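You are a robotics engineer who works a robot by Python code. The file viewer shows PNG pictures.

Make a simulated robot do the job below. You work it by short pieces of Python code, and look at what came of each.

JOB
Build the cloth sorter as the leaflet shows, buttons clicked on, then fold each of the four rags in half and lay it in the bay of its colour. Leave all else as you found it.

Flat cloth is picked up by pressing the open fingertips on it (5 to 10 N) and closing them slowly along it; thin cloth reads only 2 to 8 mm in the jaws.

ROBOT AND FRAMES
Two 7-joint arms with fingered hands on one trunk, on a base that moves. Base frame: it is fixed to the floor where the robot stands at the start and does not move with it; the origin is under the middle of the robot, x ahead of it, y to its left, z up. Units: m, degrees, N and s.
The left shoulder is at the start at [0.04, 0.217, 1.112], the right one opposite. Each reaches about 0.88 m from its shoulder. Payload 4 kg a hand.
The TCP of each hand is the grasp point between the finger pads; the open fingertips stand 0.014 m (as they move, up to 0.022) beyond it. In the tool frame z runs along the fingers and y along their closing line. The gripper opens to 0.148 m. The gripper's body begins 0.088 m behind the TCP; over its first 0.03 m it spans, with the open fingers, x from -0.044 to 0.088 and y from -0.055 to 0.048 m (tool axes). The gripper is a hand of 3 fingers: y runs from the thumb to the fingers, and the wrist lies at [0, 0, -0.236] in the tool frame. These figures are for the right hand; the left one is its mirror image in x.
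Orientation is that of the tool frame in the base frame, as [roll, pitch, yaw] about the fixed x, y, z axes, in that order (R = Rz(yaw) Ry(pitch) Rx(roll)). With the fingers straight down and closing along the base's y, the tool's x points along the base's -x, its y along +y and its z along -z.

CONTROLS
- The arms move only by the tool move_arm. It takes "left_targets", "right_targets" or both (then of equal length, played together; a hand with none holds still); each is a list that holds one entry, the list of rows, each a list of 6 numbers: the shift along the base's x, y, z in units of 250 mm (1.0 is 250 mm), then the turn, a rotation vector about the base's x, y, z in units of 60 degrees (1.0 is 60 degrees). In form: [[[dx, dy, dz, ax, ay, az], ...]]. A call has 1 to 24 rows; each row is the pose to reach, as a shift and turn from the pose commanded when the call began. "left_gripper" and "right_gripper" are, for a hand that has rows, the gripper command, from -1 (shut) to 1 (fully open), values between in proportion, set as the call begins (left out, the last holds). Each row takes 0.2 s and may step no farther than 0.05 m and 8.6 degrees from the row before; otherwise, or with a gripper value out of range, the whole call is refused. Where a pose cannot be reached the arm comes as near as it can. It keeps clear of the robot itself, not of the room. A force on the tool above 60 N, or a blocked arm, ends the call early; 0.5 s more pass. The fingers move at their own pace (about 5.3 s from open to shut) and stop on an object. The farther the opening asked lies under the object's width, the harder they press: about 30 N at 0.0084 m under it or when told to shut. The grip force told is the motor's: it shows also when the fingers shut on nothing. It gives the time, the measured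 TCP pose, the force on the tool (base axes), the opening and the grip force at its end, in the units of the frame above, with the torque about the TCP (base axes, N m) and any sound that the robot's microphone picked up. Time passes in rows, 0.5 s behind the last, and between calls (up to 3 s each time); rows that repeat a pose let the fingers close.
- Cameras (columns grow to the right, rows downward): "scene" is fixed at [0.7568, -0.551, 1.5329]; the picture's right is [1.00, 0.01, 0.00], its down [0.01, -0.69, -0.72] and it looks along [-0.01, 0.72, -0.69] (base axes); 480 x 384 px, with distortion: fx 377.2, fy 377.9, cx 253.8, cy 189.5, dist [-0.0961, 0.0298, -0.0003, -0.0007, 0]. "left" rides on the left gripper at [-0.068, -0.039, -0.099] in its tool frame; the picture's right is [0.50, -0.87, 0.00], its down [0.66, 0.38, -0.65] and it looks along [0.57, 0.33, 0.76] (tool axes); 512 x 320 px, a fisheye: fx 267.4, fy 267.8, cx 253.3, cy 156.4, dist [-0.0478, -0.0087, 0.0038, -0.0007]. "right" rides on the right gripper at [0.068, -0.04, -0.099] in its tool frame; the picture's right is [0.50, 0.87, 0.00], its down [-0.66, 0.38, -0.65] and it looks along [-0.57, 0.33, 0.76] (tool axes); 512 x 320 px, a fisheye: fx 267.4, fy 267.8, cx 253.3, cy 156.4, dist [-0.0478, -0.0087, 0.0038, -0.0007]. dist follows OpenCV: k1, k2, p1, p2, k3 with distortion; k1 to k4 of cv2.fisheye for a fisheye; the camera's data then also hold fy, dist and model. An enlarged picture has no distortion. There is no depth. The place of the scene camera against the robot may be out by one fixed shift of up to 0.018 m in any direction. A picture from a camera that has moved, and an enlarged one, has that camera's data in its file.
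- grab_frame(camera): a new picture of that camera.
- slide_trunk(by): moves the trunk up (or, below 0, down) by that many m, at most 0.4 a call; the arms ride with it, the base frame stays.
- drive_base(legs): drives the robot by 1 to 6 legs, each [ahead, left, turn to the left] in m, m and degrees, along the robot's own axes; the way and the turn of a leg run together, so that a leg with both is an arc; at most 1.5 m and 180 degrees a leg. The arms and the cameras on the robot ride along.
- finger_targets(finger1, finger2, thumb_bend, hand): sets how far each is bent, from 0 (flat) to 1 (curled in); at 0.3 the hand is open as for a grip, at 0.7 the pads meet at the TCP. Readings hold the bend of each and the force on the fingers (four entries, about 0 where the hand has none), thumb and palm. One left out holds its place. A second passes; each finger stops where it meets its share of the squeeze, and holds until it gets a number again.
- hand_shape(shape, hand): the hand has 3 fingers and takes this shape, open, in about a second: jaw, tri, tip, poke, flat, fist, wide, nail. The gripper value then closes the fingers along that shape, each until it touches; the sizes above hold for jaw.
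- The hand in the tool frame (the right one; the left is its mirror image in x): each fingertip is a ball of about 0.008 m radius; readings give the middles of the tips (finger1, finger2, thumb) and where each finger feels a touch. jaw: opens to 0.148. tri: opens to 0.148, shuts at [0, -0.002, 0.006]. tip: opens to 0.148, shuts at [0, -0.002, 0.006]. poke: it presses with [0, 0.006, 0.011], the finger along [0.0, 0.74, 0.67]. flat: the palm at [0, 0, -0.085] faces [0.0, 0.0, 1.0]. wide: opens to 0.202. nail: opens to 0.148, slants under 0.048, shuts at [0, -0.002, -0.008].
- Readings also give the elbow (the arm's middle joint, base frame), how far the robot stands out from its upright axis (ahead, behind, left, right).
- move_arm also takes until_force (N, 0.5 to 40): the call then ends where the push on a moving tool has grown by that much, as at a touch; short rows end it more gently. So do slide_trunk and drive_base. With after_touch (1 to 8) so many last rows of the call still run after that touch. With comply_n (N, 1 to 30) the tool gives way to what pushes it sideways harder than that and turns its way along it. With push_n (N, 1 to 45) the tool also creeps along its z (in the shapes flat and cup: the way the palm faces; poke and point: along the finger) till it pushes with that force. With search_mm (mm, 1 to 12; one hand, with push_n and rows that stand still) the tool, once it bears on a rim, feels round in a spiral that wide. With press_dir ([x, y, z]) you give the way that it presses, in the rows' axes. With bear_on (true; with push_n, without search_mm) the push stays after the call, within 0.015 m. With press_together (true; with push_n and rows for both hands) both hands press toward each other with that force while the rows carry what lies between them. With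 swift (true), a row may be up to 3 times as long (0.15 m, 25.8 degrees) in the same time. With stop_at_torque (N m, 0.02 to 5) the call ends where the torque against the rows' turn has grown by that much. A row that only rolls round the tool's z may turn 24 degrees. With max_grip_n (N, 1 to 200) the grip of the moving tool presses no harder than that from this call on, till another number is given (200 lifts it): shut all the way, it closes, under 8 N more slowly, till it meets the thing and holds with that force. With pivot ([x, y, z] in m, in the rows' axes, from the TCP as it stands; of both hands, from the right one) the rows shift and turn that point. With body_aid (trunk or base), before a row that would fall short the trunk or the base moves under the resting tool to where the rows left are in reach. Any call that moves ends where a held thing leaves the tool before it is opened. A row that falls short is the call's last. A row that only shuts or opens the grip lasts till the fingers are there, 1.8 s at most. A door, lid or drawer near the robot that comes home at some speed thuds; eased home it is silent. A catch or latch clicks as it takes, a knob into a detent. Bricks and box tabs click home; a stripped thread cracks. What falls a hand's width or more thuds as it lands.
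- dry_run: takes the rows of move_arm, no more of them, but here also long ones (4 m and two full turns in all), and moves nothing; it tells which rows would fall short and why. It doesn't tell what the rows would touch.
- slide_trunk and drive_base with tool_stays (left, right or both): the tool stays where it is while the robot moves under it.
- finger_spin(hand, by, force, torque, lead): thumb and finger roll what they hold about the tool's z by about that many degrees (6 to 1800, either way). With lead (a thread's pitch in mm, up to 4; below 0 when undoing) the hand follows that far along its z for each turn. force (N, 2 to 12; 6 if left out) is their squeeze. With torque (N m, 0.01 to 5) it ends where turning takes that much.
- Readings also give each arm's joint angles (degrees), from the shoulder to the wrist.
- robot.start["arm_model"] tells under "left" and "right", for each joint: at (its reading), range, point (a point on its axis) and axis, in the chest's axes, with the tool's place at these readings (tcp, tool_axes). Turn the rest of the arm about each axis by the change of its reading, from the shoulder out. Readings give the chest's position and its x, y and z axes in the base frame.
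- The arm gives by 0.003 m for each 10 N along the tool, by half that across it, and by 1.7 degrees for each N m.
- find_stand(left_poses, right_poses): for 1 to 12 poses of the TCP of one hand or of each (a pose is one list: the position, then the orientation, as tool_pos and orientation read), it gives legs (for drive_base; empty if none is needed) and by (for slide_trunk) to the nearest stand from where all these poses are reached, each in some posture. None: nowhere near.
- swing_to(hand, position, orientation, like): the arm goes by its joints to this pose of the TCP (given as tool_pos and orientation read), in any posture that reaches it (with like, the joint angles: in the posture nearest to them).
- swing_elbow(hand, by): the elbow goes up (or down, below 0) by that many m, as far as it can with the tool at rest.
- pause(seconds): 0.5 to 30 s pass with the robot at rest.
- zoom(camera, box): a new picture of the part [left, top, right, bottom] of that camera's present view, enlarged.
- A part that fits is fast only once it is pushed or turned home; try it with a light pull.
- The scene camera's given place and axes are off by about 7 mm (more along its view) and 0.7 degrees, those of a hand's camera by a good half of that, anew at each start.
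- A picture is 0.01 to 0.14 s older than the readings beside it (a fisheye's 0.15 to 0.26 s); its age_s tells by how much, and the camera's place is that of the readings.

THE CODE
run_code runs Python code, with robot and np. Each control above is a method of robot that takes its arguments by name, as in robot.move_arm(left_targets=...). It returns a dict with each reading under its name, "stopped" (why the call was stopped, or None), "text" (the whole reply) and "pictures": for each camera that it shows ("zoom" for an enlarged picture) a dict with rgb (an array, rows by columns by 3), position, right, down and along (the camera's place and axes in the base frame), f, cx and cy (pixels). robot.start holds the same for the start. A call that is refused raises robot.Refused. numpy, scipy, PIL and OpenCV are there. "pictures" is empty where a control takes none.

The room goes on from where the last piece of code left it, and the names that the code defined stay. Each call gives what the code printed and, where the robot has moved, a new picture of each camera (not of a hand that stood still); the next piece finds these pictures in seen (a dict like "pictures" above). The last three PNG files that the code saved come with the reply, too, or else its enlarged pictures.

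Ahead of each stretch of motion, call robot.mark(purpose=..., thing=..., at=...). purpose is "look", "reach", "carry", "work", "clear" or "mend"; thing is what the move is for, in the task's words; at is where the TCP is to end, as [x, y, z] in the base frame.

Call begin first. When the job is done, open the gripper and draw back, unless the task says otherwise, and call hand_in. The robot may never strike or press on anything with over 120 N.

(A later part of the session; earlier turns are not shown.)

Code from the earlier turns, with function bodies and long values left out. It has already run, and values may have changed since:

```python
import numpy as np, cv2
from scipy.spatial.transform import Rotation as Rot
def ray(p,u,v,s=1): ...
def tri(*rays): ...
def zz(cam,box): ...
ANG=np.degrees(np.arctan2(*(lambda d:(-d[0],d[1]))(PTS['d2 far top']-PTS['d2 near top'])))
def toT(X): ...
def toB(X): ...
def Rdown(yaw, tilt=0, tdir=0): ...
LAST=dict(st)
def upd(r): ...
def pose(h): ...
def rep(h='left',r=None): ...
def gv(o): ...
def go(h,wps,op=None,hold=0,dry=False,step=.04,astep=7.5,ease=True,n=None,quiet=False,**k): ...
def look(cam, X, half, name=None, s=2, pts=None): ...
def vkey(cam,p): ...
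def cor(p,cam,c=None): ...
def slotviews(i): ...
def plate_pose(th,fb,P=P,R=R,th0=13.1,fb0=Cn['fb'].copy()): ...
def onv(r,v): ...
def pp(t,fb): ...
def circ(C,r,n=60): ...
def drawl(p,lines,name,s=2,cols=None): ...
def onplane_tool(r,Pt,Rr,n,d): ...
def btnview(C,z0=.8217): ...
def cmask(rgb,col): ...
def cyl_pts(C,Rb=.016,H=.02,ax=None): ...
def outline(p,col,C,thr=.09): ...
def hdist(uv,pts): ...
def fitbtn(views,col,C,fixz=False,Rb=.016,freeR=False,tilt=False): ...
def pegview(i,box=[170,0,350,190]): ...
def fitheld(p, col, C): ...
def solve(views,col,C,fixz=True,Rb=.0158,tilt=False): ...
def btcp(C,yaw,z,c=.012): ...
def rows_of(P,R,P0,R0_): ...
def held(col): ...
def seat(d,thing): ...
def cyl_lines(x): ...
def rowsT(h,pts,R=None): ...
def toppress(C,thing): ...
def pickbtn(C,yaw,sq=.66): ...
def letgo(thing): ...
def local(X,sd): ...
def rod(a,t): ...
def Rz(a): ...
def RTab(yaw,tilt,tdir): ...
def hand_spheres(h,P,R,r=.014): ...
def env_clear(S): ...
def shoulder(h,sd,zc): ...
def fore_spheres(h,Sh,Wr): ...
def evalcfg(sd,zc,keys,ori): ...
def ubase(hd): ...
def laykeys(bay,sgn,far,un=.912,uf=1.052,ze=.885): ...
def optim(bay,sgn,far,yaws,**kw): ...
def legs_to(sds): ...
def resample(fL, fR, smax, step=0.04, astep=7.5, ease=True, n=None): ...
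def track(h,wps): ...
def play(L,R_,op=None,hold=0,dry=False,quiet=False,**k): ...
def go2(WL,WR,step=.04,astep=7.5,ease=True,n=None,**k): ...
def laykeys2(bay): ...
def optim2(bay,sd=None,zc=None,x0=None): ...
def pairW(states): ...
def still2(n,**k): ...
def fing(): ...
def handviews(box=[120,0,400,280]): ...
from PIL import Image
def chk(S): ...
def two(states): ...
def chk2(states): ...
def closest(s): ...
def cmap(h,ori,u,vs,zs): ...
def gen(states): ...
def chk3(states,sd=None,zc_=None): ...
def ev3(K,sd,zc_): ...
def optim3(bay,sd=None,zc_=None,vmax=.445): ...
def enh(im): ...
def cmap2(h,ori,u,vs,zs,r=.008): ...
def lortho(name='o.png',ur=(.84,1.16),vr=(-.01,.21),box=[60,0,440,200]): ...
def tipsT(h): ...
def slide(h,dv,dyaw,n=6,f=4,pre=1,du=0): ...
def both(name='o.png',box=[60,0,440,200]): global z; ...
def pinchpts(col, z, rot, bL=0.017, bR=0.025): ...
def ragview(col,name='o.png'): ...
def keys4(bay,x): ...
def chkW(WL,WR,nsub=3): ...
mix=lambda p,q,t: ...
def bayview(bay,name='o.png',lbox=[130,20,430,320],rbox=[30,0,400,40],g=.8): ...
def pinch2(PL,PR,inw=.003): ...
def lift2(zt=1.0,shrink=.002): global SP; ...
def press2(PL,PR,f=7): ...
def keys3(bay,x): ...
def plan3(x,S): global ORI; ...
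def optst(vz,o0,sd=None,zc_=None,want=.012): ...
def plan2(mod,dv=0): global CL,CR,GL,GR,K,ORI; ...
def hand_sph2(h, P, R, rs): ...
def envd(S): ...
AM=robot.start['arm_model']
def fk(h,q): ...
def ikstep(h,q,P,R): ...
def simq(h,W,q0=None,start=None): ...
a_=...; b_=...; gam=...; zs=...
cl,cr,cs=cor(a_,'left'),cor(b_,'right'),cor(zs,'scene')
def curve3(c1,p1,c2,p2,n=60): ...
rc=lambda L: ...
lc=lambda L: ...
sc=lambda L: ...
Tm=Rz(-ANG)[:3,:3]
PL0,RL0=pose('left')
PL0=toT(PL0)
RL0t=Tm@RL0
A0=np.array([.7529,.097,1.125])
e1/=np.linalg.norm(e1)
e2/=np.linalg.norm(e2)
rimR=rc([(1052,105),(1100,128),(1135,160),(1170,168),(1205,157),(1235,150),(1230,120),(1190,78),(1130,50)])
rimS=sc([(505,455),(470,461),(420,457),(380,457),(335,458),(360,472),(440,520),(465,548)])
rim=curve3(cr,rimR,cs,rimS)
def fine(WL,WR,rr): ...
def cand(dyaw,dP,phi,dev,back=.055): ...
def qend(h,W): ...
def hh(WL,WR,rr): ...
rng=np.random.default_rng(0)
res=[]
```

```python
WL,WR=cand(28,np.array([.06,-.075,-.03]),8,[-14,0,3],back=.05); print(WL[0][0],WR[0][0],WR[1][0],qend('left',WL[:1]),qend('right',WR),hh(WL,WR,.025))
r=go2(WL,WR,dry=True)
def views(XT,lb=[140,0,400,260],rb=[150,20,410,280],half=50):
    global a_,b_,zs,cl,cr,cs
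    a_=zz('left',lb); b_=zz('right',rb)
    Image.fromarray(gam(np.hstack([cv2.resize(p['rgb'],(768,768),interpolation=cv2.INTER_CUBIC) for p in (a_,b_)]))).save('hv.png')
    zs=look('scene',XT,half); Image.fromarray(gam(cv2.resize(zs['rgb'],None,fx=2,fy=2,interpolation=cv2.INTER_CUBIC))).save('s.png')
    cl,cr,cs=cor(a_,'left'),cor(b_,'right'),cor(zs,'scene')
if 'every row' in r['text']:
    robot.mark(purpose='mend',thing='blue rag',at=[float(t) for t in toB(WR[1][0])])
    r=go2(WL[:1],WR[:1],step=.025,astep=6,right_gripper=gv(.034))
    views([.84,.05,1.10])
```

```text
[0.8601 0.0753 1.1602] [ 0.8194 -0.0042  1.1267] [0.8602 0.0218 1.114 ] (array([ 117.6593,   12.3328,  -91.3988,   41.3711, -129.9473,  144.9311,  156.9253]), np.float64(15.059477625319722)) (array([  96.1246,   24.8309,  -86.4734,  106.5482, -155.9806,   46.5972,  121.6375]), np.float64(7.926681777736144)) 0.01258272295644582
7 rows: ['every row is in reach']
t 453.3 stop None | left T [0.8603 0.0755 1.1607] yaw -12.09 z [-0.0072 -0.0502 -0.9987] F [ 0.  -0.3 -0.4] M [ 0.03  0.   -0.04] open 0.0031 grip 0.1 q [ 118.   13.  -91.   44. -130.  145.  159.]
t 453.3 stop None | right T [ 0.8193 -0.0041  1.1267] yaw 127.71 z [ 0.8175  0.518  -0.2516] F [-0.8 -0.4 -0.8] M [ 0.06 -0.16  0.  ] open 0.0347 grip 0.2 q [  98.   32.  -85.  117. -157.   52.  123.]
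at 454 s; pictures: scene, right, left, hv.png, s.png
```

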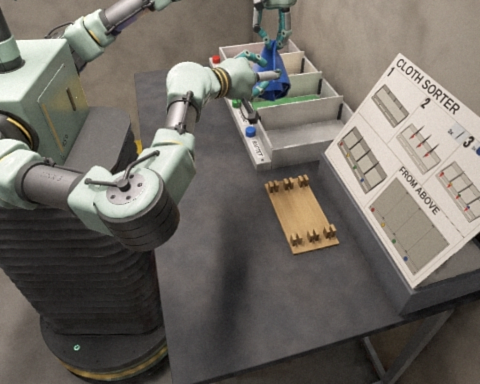

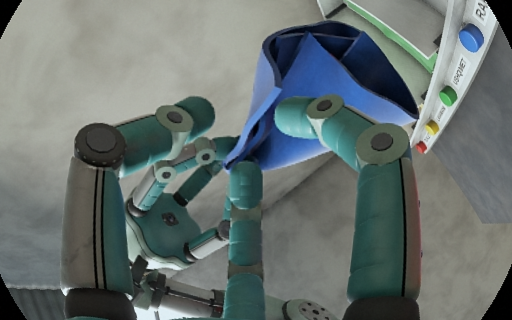

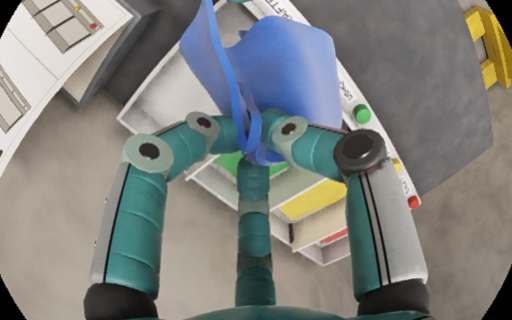

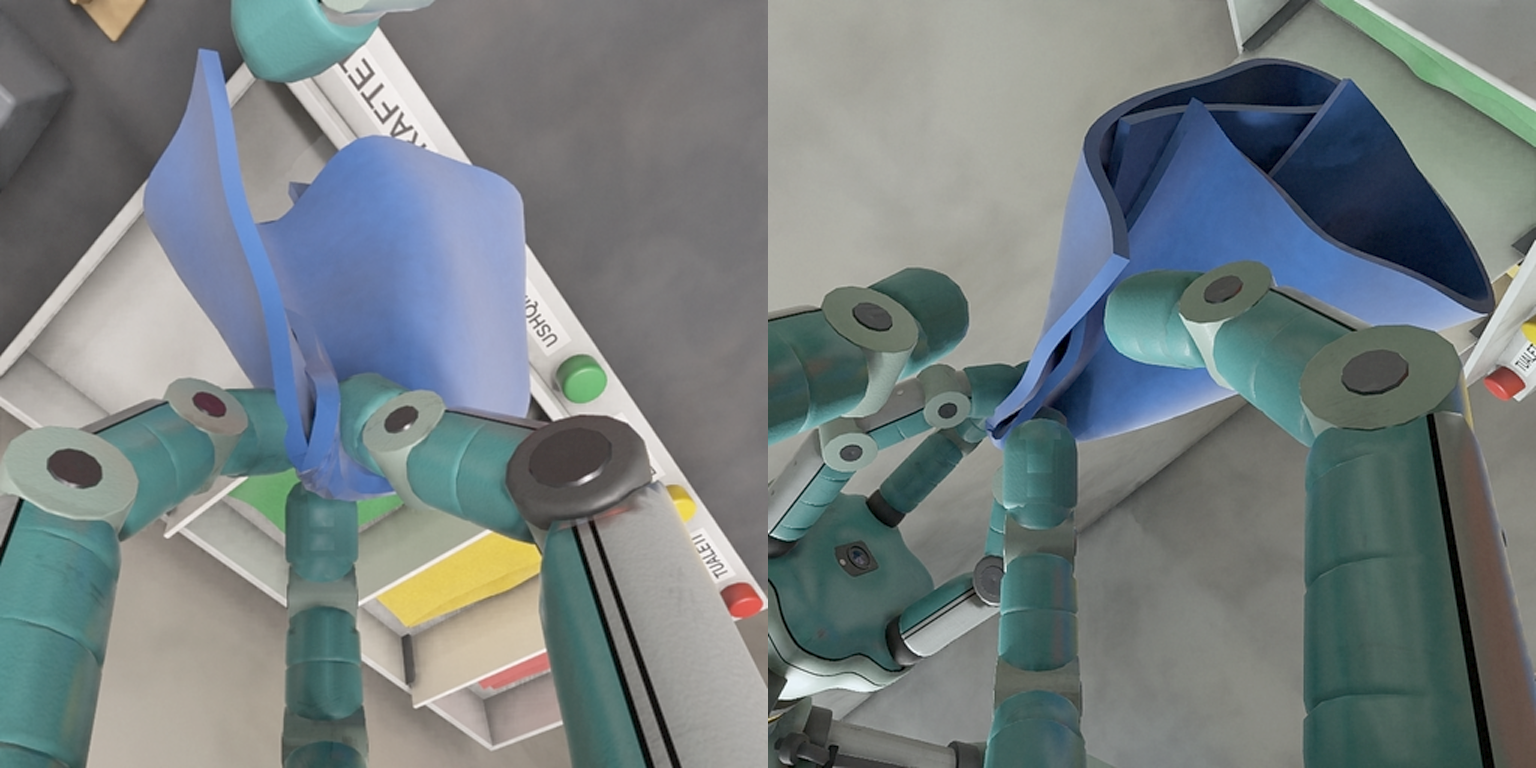

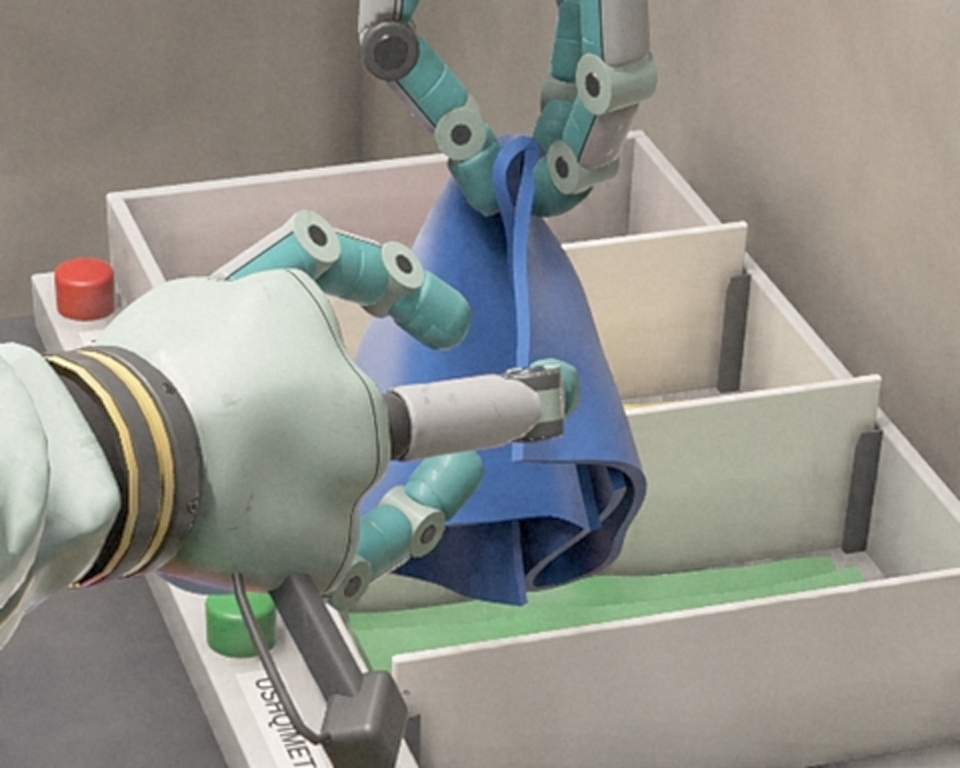

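```python
A_,e=tri(ray(cl,208/1.5,50/1.5),ray(cr,354/1.5,258/1.5),ray(cs,517/2,458/2)); print('A',toT(A_),e)
P,R=pose('right'); intool=lambda X:((toB(np.array(X))-P)@R).round(4)
print('A tool',intool(toT(A_)))
te=curve3(cl,lc([(217,100),(226,165),(247,232),(272,295)]),cr,rc([(1122,258),(1090,297),(1052,340),(1030,385),(995,430)])); print(te.round(4)); print(intool(te[:,:3]))
te2=curve3(cr,rc([(1105,278),(1090,297),(1070,318),(1052,340)]),cs,sc([(517,458),(523,360),(520,290),(522,200),(530,150)])); print(te2.round(4)); print(intool(te2[:,:3]))
se=curve3(cs,sc([(545,459),(575,460),(605,462),(632,475)]),cr,rc([(1122,258),(1118,215),(1100,180),(1091,150),(1100,122),(1140,98),(1200,78)])); print(se.round(4)); print(intool(se[:,:3]))
```

```text
A [0.8376 0.0073 1.0979] [0.0009, 0.0004, 0.0012]
A tool [0.0211 0.0077 0.0282]
[[0.8426 0.0154 1.0977 0.    ]
 [0.8445 0.0255 1.1247 0.    ]
 [0.8596 0.0411 1.0968 0.    ]
 [0.8478 0.0461 1.1522 0.    ]]
[[ 0.0178  0.0109  0.0364]
 [-0.011   0.0082  0.0365]
 [ 0.0076  0.0206  0.0639]
 [-0.0446  0.0123  0.043 ]]
[[0.8418 0.0157 1.1038 0.0002]
 [0.8438 0.0208 1.1099 0.0002]
 [0.8458 0.0254 1.1178 0.    ]
 [0.8459 0.0276 1.1256 0.0002]]
[[ 0.0121  0.0095  0.0344]
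 [ 0.0045  0.0101  0.0372]
 [-0.0047  0.0097  0.0392]
 [-0.0127  0.0087  0.0385]]
[[0.8505 0.0136 1.0924 0.0001]
 [0.8612 0.0146 1.0898 0.0001]
 [0.8722 0.0166 1.0866 0.0001]
 [0.8833 0.0198 1.0785 0.0001]]
[[ 0.0233  0.0068  0.0433]
 [ 0.0251  0.0022  0.0533]
 [ 0.027  -0.0015  0.0641]
 [ 0.0328 -0.0028  0.0768]]
at 454 s; pictures: none, as the robot has not moved
```

```python
Pg=toT(P+R@np.array([-.003,.005,.048])); print(Pg, hh([(toT(pose('left')[0]),pose('left')[1])],[(Pg,R)],.025), qend('right',[(Pg,R)]))
robot.mark(purpose='mend',thing='blue rag',at=[float(t) for t in toB(Pg)])
r=go('right',[(toT(P+R@np.array([-.002,.005,.02])),R),(Pg,R)],step=.016)
if not r['stopped']:
    r=upd(robot.move_arm(right_targets=[[[0]*6]*6],right_gripper=-1,max_grip_n=20)); rep('right',r); rep('left',r); print(LAST['right_fingertips'])
views([.85,.04,1.10],half=40)
```

```text
[0.8557 0.0257 1.1157] 0.013786908813435052 (array([  95.7066,   24.5699,  -85.6502,  107.8042, -157.4965,   48.6199,  121.9339]), np.float64(6.384169084360175))
t 456.0 stop None | right T [0.856  0.0257 1.1154] yaw 127.71 z [ 0.8174  0.5179 -0.2522] F [-0.7 -0.4 -0.9] M [ 0.06 -0.18  0.01] open 0.0347 grip 0.0 q [  96.   25.  -86.  109. -158.   49.  123.]
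t 458.9 stop None | right T [0.8561 0.0258 1.1155] yaw 127.61 z [ 0.8184  0.5166 -0.2516] F [-0.9 -0.2 -1. ] M [ 0.05 -0.19 -0.05] open 0.0 grip 19.3 q [  96.   25.  -86.  109. -158.   49.  123.]
t 458.9 stop None | left T [0.8607 0.0757 1.1606] yaw -12.09 z [-0.0072 -0.0502 -0.9987] F [-0.1 -0.2 -0.4] M [ 0.02 -0.04 -0.02] open 0.0031 grip 0.0 q [ 118.   14.  -91.   44. -130.  145.  159.]
[[0.0065, 0.005, 0.0071], [-0.0044, 0.0068, 0.0071], [-0.0003, -0.0098, 0.0063]]
at 459 s; pictures: scene, right, hv.png, s.png
```

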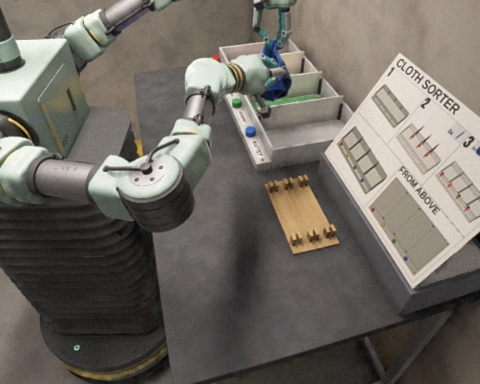

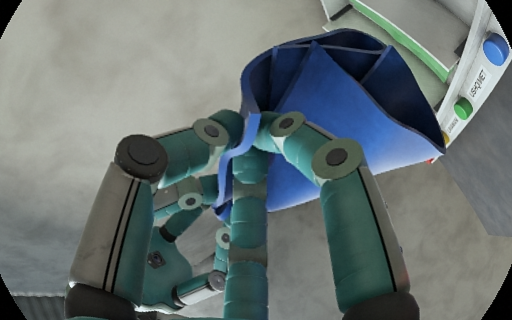

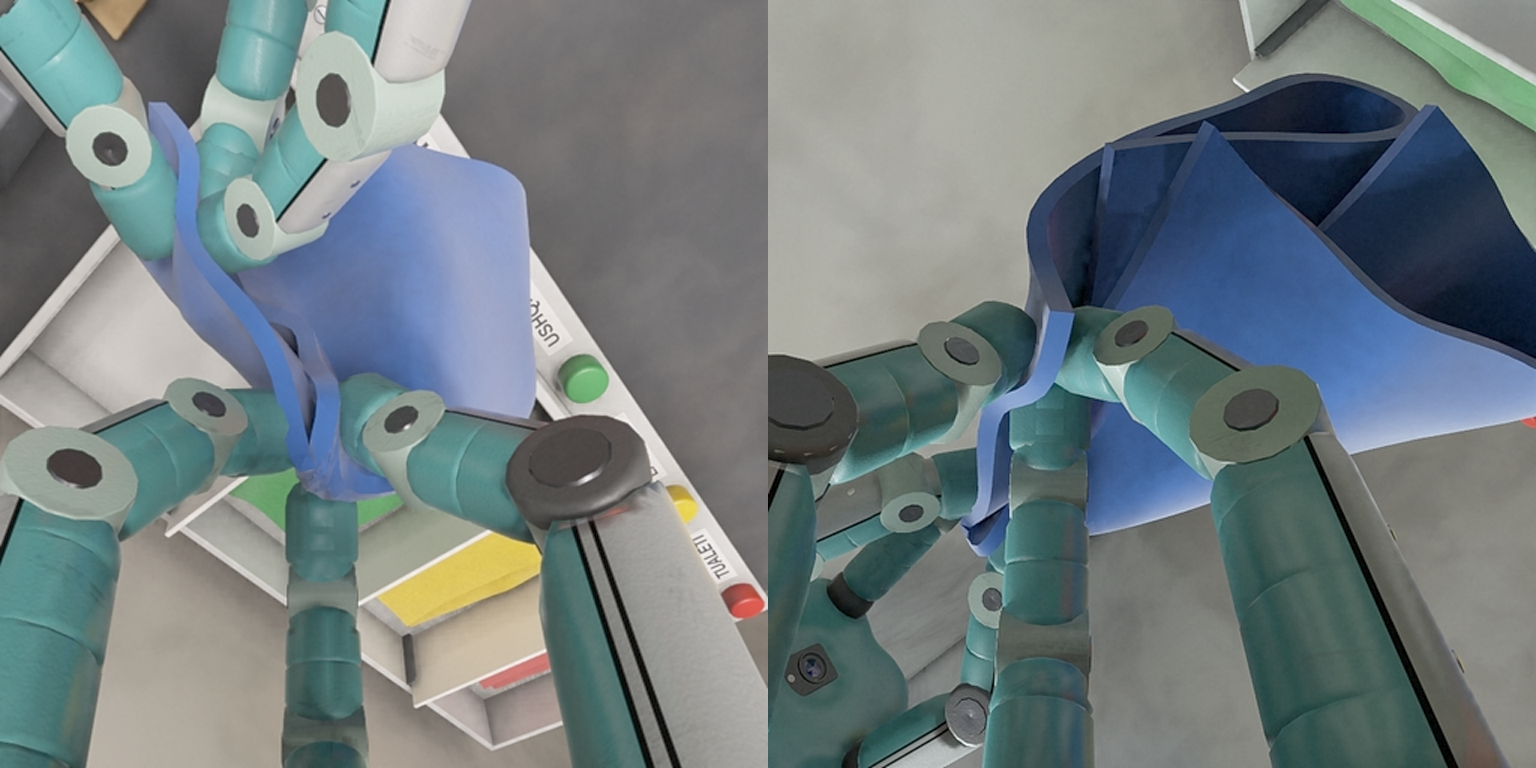

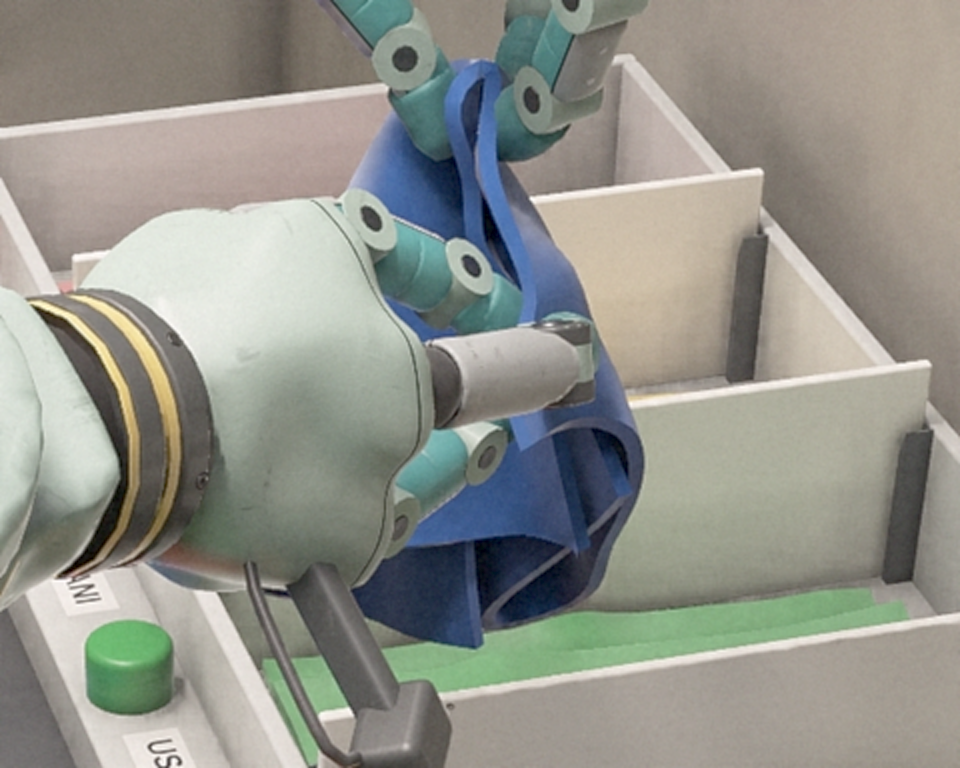

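```python
PLn,RLn=pose('left'); PRn,RRn=pose('right'); PLn=toT(PLn); PRn=toT(PRn); d=PRn-PLn
PL1=np.array([.765,.075,1.215]); RL1=Rdown(345,4,300)
RR1=Rz(12)[:3,:3]@RRn
WL=[(PL1,RL1)]; WR=[(PL1+d+[.002,-.002,-.002],RR1)]
print(qend('left',WL),qend('right',WR),hh(WL,WR,.01)); go2(WL,WR,dry=True)
WL2=[(np.array([.765,.14,1.225]),Rdown(325,10,300)),(np.array([.72,.22,1.17]),Rdown(250,20,280)),(np.array([.68,.21,1.10]),Rdown(178,30,270))]
WR2=[(np.array([.74,.015,1.18]),Rdown(150,60,45)),(np.array([.70,.0,1.19]),Rdown(165,38,30)),(np.array([.67,-.005,1.19]),Rdown(176,18,15))]
chkW(WL+WL2,WR+WR2); simq('left',WL+WL2); simq('right',WR+WR2); r=go2(WL+WL2,WR+WR2,dry=True)
```

```text
(array([ 121.5876,   20.2952,  -78.8561,   68.4139, -136.0287,  156.6739,  168.2513]), np.float64(3.744029907938247)) (array([ 108.2241,   34.4719,  -89.8995,  120.2361, -140.0365,   36.8226,  122.1598]), np.float64(8.922139688655829)) 0.025976100313219567
5 rows: ['every row is in reach']
[[0.57  0.379 0.023 0.31  0.259]
 [0.543 0.404 0.075 0.307 0.286]
 [0.461 0.434 0.163 0.273 0.313]
 [0.394 0.487 0.151 0.233 0.328]]
left 0 [ 122.   20.  -79.   68. -136.  157.  168.] err 0.0001 elbow [0.65 0.3  1.3 ]
left 1 [ 126.   33.  -83.   78. -121.  143.  157.] err 0.0002 elbow [0.64 0.38 1.3 ]
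left 2 [ 120.   55.  -77.  101. -104.  128.   96.] err 0.0000 elbow [0.6  0.51 1.23]
left 3 [106.  66. -71. 118. -91. 106.  39.] err 0.0000 elbow [0.58 0.55 1.17]
right 0 [ 108.   34.  -89.  120. -140.   37.  121.] err 0.0002 elbow [ 0.49 -0.39  1.21]
right 1 [ 122.   33.  -95.  115. -104.   42.  103.] err 0.0000 elbow [ 0.46 -0.37  1.28]
right 2 [ 138.   24. -101.  108.  -88.   67.   69.] err 0.0000 elbow [ 0.44 -0.31  1.37]
right 3 [ 143.   14. -104.   94.  -79.   91.   38.] err 0.0000 elbow [ 0.44 -0.25  1.4 ]
27 rows: ['every row is in reach']
at 459 s; pictures: scene
```

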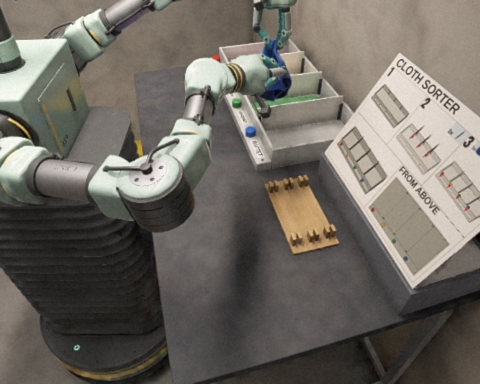

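```python
PL1=np.array([.75,.075,1.215]); RL1=Rdown(337,2,300)
WL=[(PL1,RL1)]; WR=[(PL1+d+[-.002,-.002,-.002],RR1)]
print(qend('left',WL),qend('right',WR),hh(WL,WR,.01))
robot.mark(purpose='mend',thing='blue rag',at=[float(t) for t in toB(WR[0][0])])
r=go2(WL,WR,step=.03)
r=upd(robot.move_arm(left_targets=[[[0]*6]*4],left_gripper=gv(.036))); rep('left',r); rep('right',r); print(LAST['left_shape'],LAST['left_bend'])
views([.75,.04,1.05],half=80)
```

```text
(array([ 124.263 ,   20.3429,  -83.3127,   70.3422, -128.5594,  153.3253,  164.5902]), np.float64(7.406345715683784)) (array([ 108.0404,   35.683 ,  -88.4718,  124.2637, -142.3583,   40.048 ,  123.7132]), np.float64(8.507722928685087)) 0.02695708623125134
t 460.7 stop None | left T [0.7492 0.0747 1.2145] yaw -22.88 z [ 0.0102 -0.0252 -0.9996] F [ 1.2 -1.2 -1.2] M [0.1  0.19 0.  ] open 0.0034 grip 0.1 q [ 126.   20.  -85.   71. -126.  152.  166.]
t 460.7 stop None | right T [0.7441 0.0227 1.1684] yaw 140.01 z [ 0.6884  0.6803 -0.2516] F [-0.7  0.2 -1.8] M [ 0.25 -0.35 -0.02] open 0.0 grip 20.1 q [ 106.   36.  -85.  125. -141.   43.  120.]
t 462.3 stop None | left T [0.7489 0.075  1.2149] yaw -22.88 z [ 0.0102 -0.0252 -0.9996] F [ 0.9 -0.4 -0.5] M [0.06 0.15 0.  ] open 0.0356 grip 0.0 q [ 126.   20.  -85.   71. -126.  152.  166.]
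t 462.3 stop None | right T [0.7437 0.0225 1.1679] yaw 140.01 z [ 0.6884  0.6803 -0.2516] F [-0.4 -0.3 -2.1] M [ 0.17 -0.27 -0.01] open 0.0 grip 20.1 q [ 106.   36.  -85.  125. -141.   43.  120.]
jaw [0.6, 0.61, 0.61]
at 463 s; pictures: scene, right, left, hv.png, s.png
```

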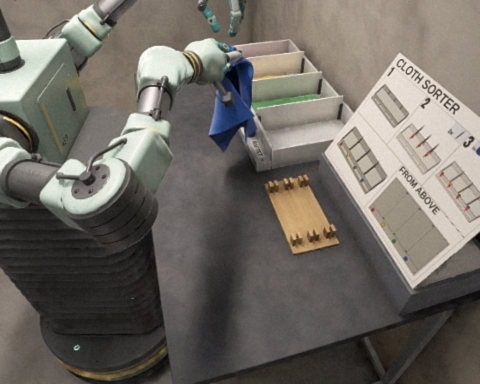

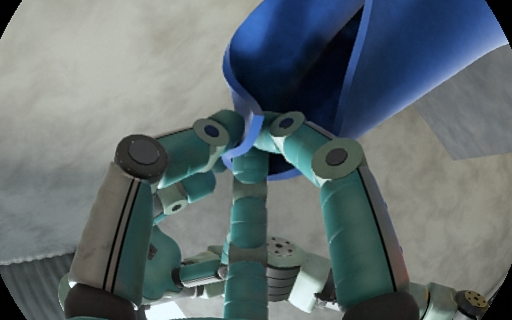

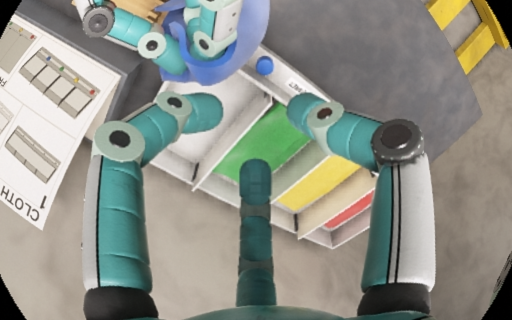

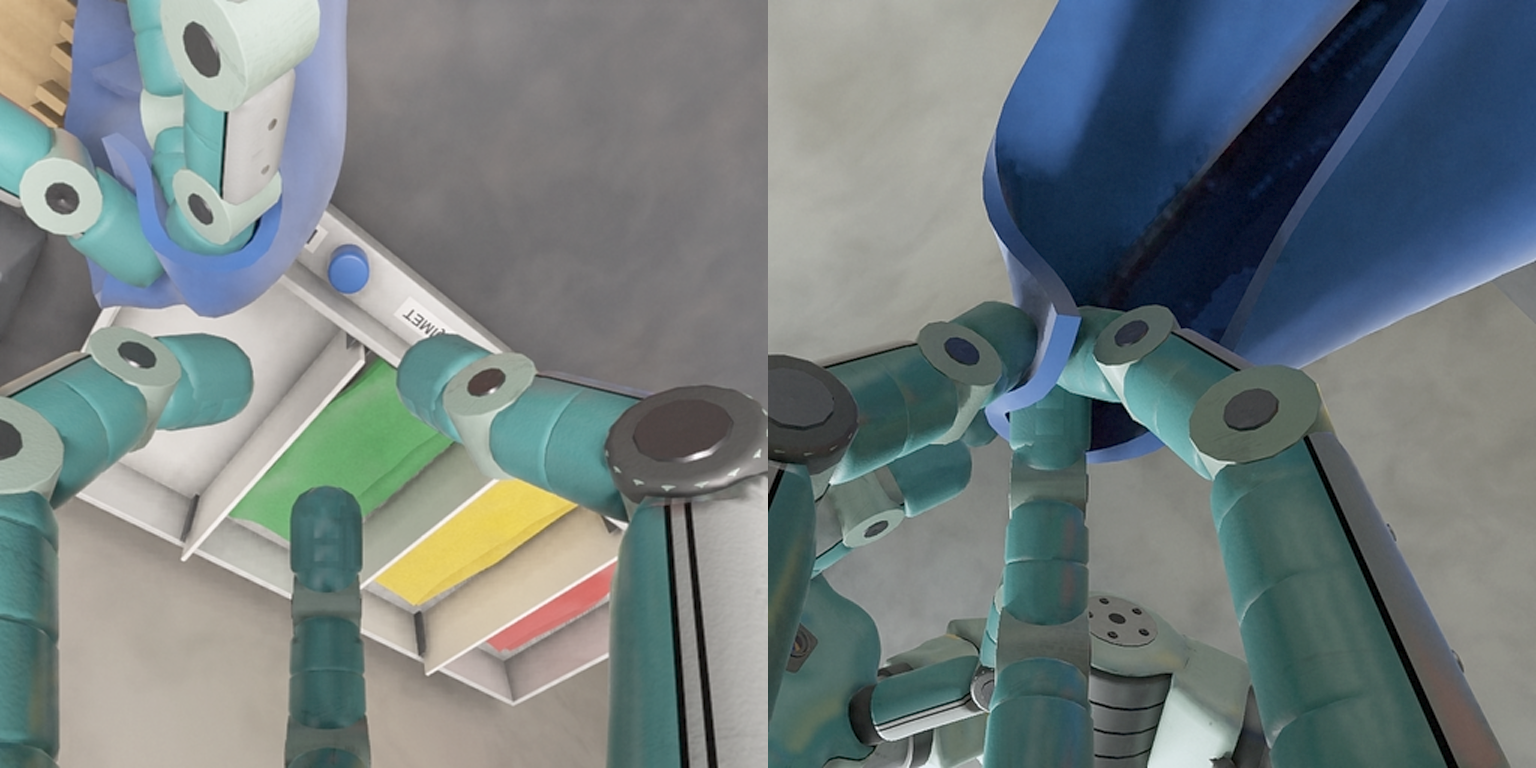

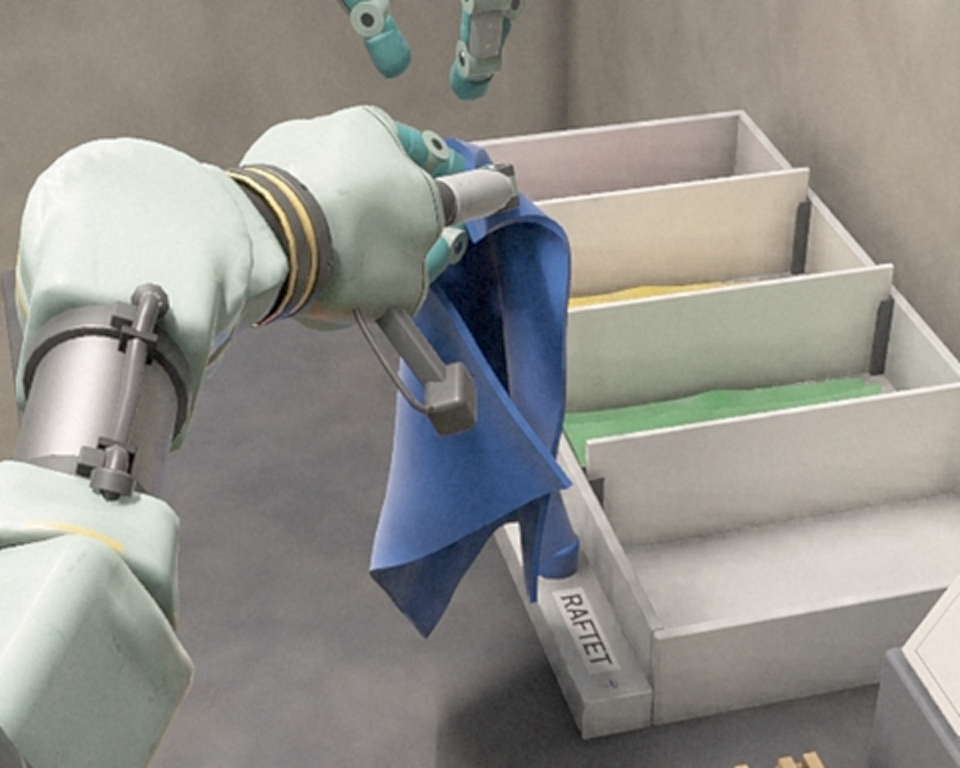

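```python
WL2=[(np.array([.755,.14,1.225]),Rdown(315,8,300)),(np.array([.72,.23,1.17]),Rdown(248,20,280)),(np.array([.68,.225,1.09]),Rdown(178,30,270))]
WR2=[(np.array([.73,.015,1.18]),Rdown(150,58,45)),(np.array([.70,.005,1.19]),Rdown(165,35,25)),(np.array([.675,0,1.19]),Rdown(176,17,-30))]
chkW(WL2,WR2); simq('left',WL2); simq('right',WR2); r=go2(WL2,WR2,dry=True,astep=8.2)
if 'every row' in r['text']:
    robot.mark(purpose='mend',thing='blue rag',at=[float(t) for t in toB(WL2[-1][0])])
    r=go2(WL2,WR2,astep=8.2)
    views([.68,.04,1.03],lb=[100,0,420,320],rb=[100,0,420,320],half=85)
```

```text
[[0.54  0.401 0.069 0.31  0.29 ]
 [0.462 0.444 0.162 0.274 0.314]
 [0.391 0.516 0.152 0.227 0.326]]
left 0 [ 130.   32.  -90.   79. -113.  139.  149.] err 0.0002 elbow [0.62 0.38 1.32]
left 1 [ 125.   57.  -84.  101. -100.  124.   93.] err 0.0000 elbow [0.59 0.52 1.24]
left 2 [111.  69. -79. 118. -89. 103.  36.] err 0.0000 elbow [0.56 0.57 1.17]
right 0 [ 120.   33.  -91.  115. -104.   49.  100.] err 0.0000 elbow [ 0.47 -0.38  1.27]
right 1 [137.  21. -98. 105. -91.  75.  67.] err 0.0000 elbow [ 0.45 -0.3   1.37]
right 2 [ 145.    4. -108.   85.  -83.  103.   29.] err 0.0000 elbow [ 0.45 -0.19  1.41]
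21 rows: ['every row is in reach']
t 472.0 stop None | left T [0.6805 0.2246 1.0895] yaw 178.10 z [-0.0035 -0.5002 -0.8659] F [0.  0.1 0.1] M [-0.    0.03  0.02] open 0.0356 grip 0.1 q [105.  68. -69. 118. -92. 107.  37.]
t 472.0 stop None | right T [0.6744 0.001  1.1905] yaw 177.14 z [ 0.2566 -0.152  -0.9545] F [-0.3  0.8  0.5] M [-0.11 -0.01 -0.04] open 0.0 grip 20.3 q [ 146.    4. -107.   86.  -84.  104.   30.]
at 473 s; pictures: scene, right, left, hv.png, s.png
```

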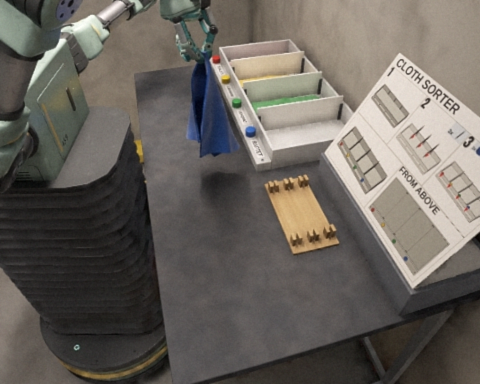

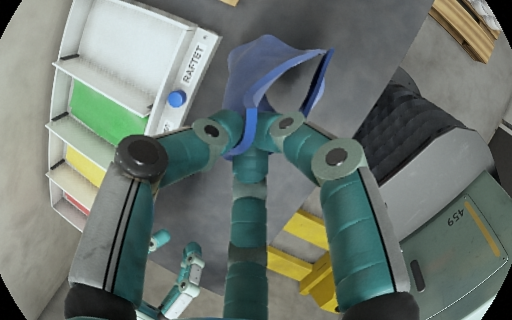

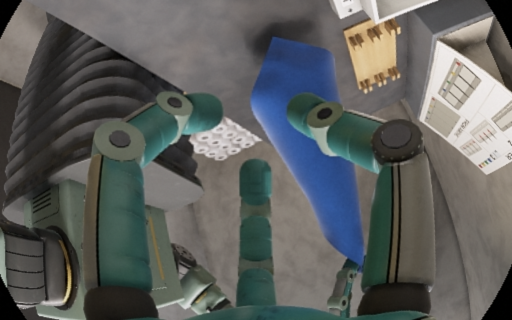

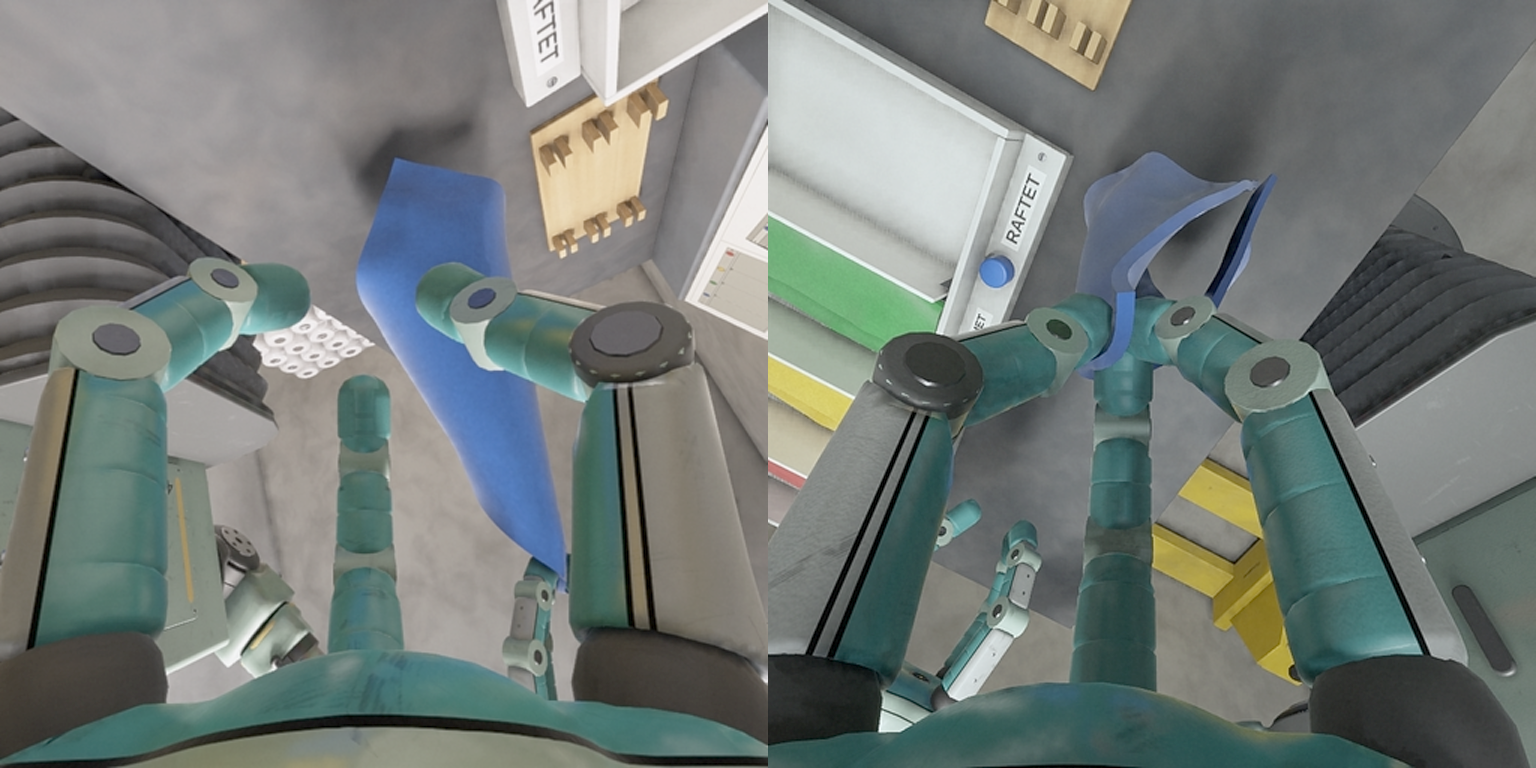

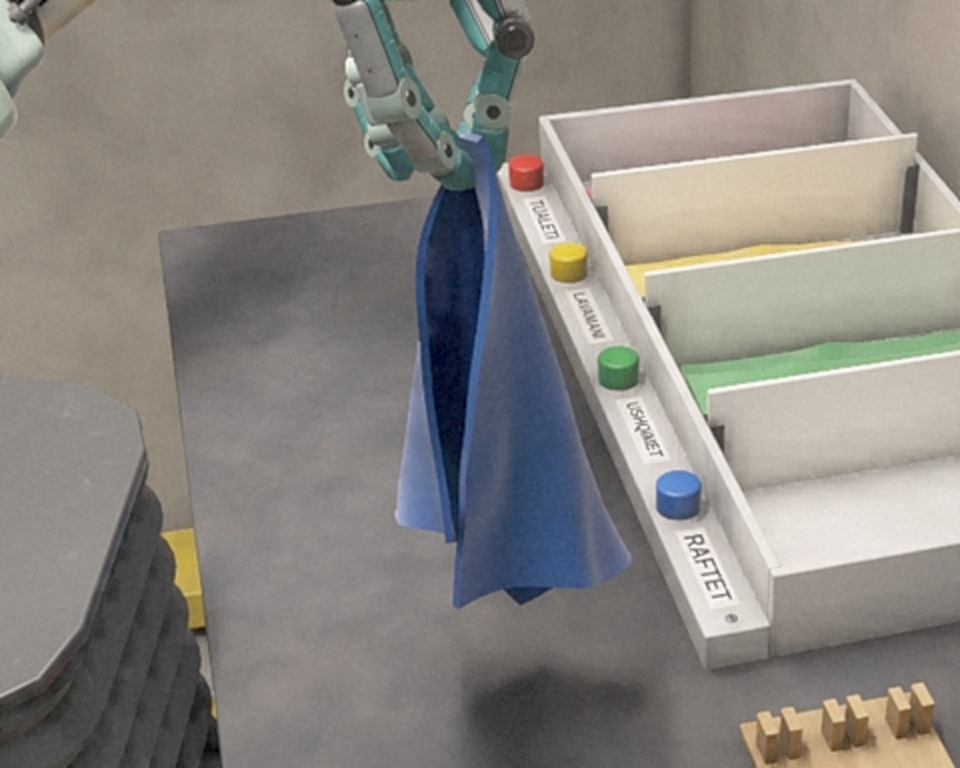

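```python
WR=[(np.array([.68,-.09,1.18]),Rdown(168,42,-92))]
WL=[(np.array([.66,.15,1.07]),Rdown(200,40,290))]
chkW(WL,WR); simq('right',WR); simq('left',WL); r=go2(WL,WR,dry=True)
if 'every row' in r['text']:
    robot.mark(purpose='mend',thing='blue rag',at=[float(t) for t in toB(WR[-1][0])])
    r=go2(WL,WR,step=.025,astep=6)
    views([.68,-.06,1.03],lb=[100,0,420,320],rb=[100,0,420,320],half=90)
```

```text
[[0.303 0.552 0.14  0.223 0.323]]
right 0 [ 148.  -13. -134.   74.  -93.  128.    3.] err 0.0000 elbow [ 0.46 -0.09  1.4 ]
left 0 [  98.   66.  -65.  137. -101.   84.   87.] err 0.0000 elbow [0.59 0.55 1.15]
7 rows: ['every row is in reach']
t 475.7 stop None | left T [0.66   0.1505 1.0704] yaw -160.13 z [ 0.2143 -0.5989 -0.7716] F [-0.3  0.3  0. ] M [-0.02 -0.    0.04] open 0.0356 grip 0.1 q [  98.   65.  -64.  138. -101.   86.   87.]
t 475.7 stop None | right T [ 0.6803 -0.0897  1.1799] yaw 170.83 z [-0.0238 -0.6689 -0.743 ] F [-1.   2.   0.8] M [-0.11 -0.1   0.12] open 0.0 grip 19.4 q [ 147.  -11. -129.   75.  -99.  132.    3.]
at 477 s; pictures: scene, right, left, hv.png, s.png
```

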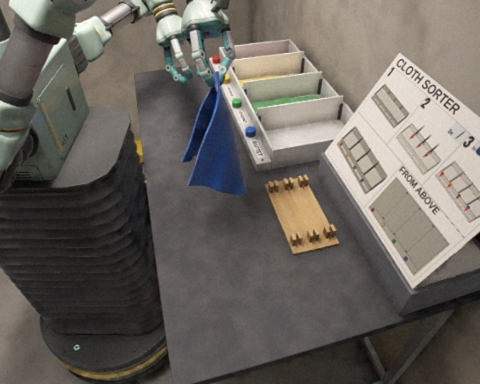

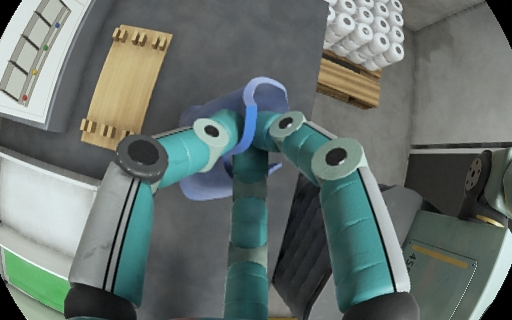

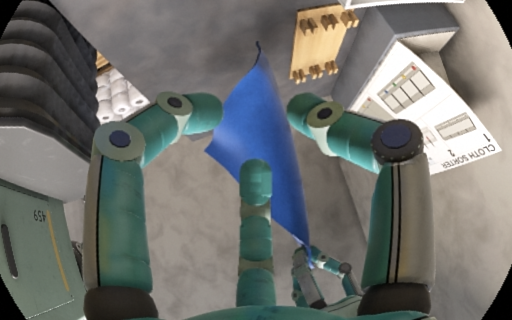

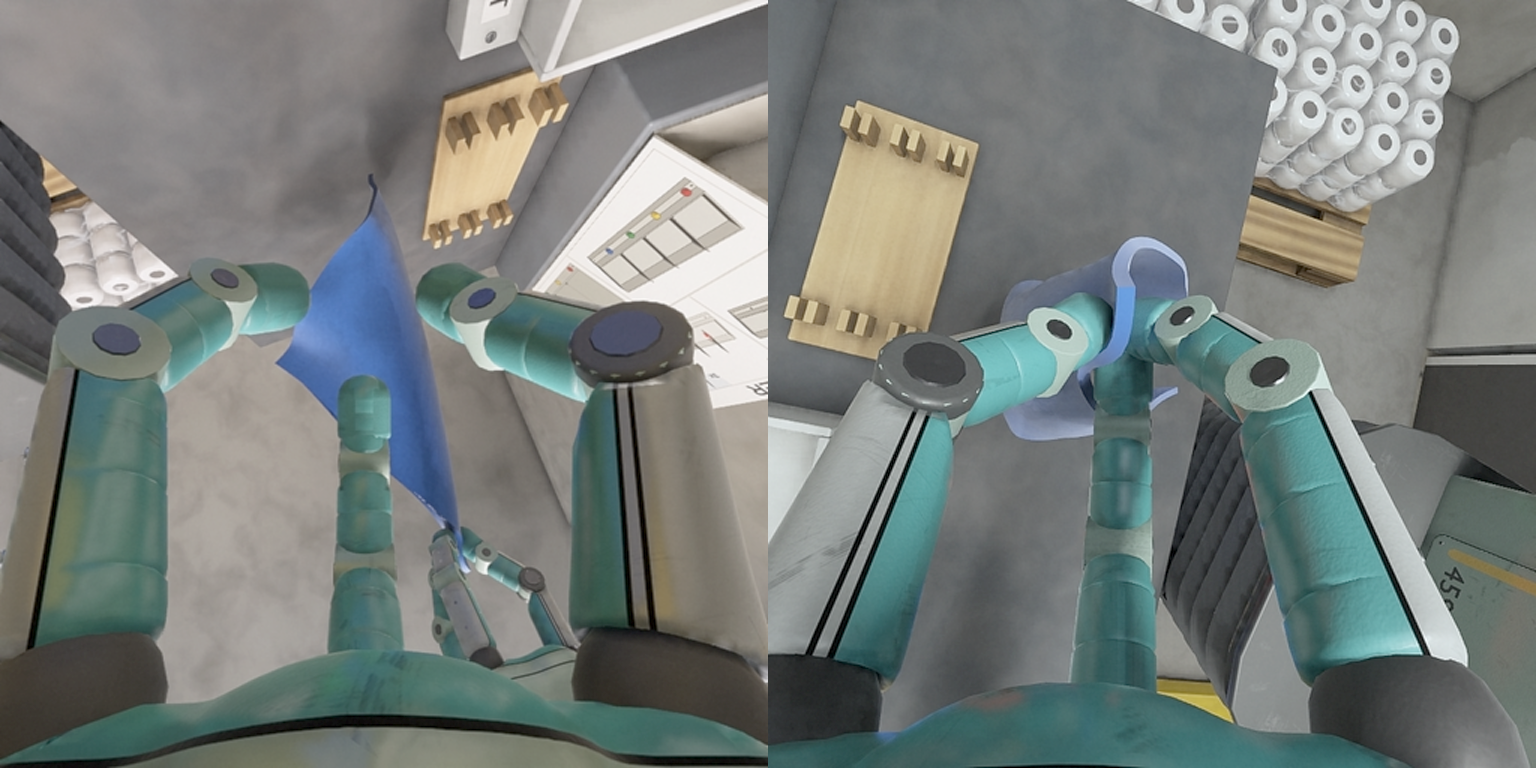

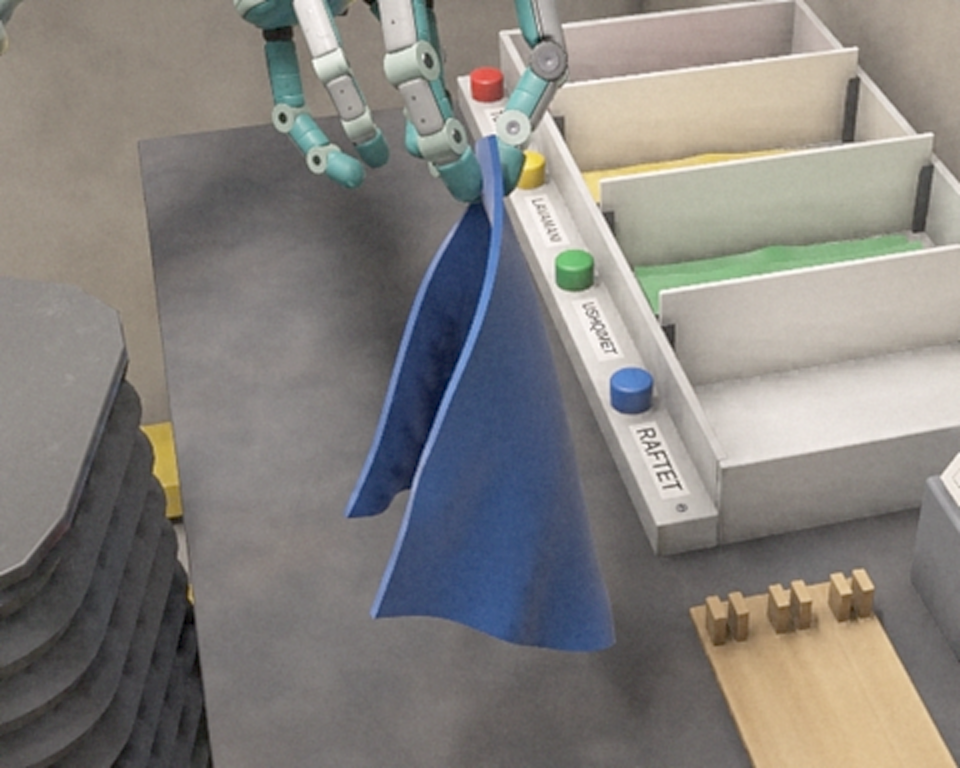

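```python
B_,e=tri(ray(cl,276/1.5,362/1.5),ray(cr,409/1.5,389/1.5),ray(cs,348/2,516/2)); print('B',toT(B_),e)
te=curve3(cs,sc([(362,480),(380,440),(395,380),(412,320),(435,260)]),cl,lc([(276,362),(305,387),(340,425),(392,474),(425,505),(452,530)])); print(te.round(4))
se=curve3(cs,sc([(367,515),(385,511),(397,493)]),cl,lc([(276,362),(290,347),(296,325),(308,290),(330,262),(368,215)])); print(se.round(4))
se=curve3(cr,rc([(1165,398),(1150,405)]),cl,lc([(276,362),(290,347),(296,325),(308,290),(330,262),(368,215)])); print(se.round(4))
def ondist(c,uv,X0,L):
    o,d=ray(c,*uv); b=d@(X0-o); q=b*b-((X0-o)@(X0-o)-L*L); return [toT(o+d*(b+s*np.sqrt(max(q,0)))).round(3) for s in (-1,1)]
print('D',ondist(cs,(374/2,615/2),pose('right')[0],.235))
print('C',ondist(cl,(372/1.5,175/1.5),pose('right')[0],.315))
```

```text
B [ 0.5914 -0.0916  0.9893] [0.0027, 0.0016, 0.004]
[[ 0.6049 -0.1004  1.0167  0.0001]
 [ 0.6169 -0.1036  1.0429  0.0001]
 [ 0.6299 -0.0921  1.0699  0.0003]
 [ 0.6434 -0.0778  1.0941  0.0001]
 [ 0.6587 -0.0702  1.1215  0.0002]]
[[ 0.6052 -0.088   0.9823  0.0001]
 [ 0.6163 -0.0745  0.9716  0.0001]
 [ 0.6255 -0.0568  0.9683  0.    ]]
[[ 0.5976 -0.0817  0.9894  0.0004]
 [ 0.6072 -0.074   0.9869  0.0002]]
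D [array([ 0.591, -0.293,  1.102]), array([ 0.597, -0.153,  0.969])]
C [array([0.67 , 0.198, 1.051]), array([ 0.72 , -0.061,  0.869])]
at 477 s; pictures: none, as the robot has not moved
```

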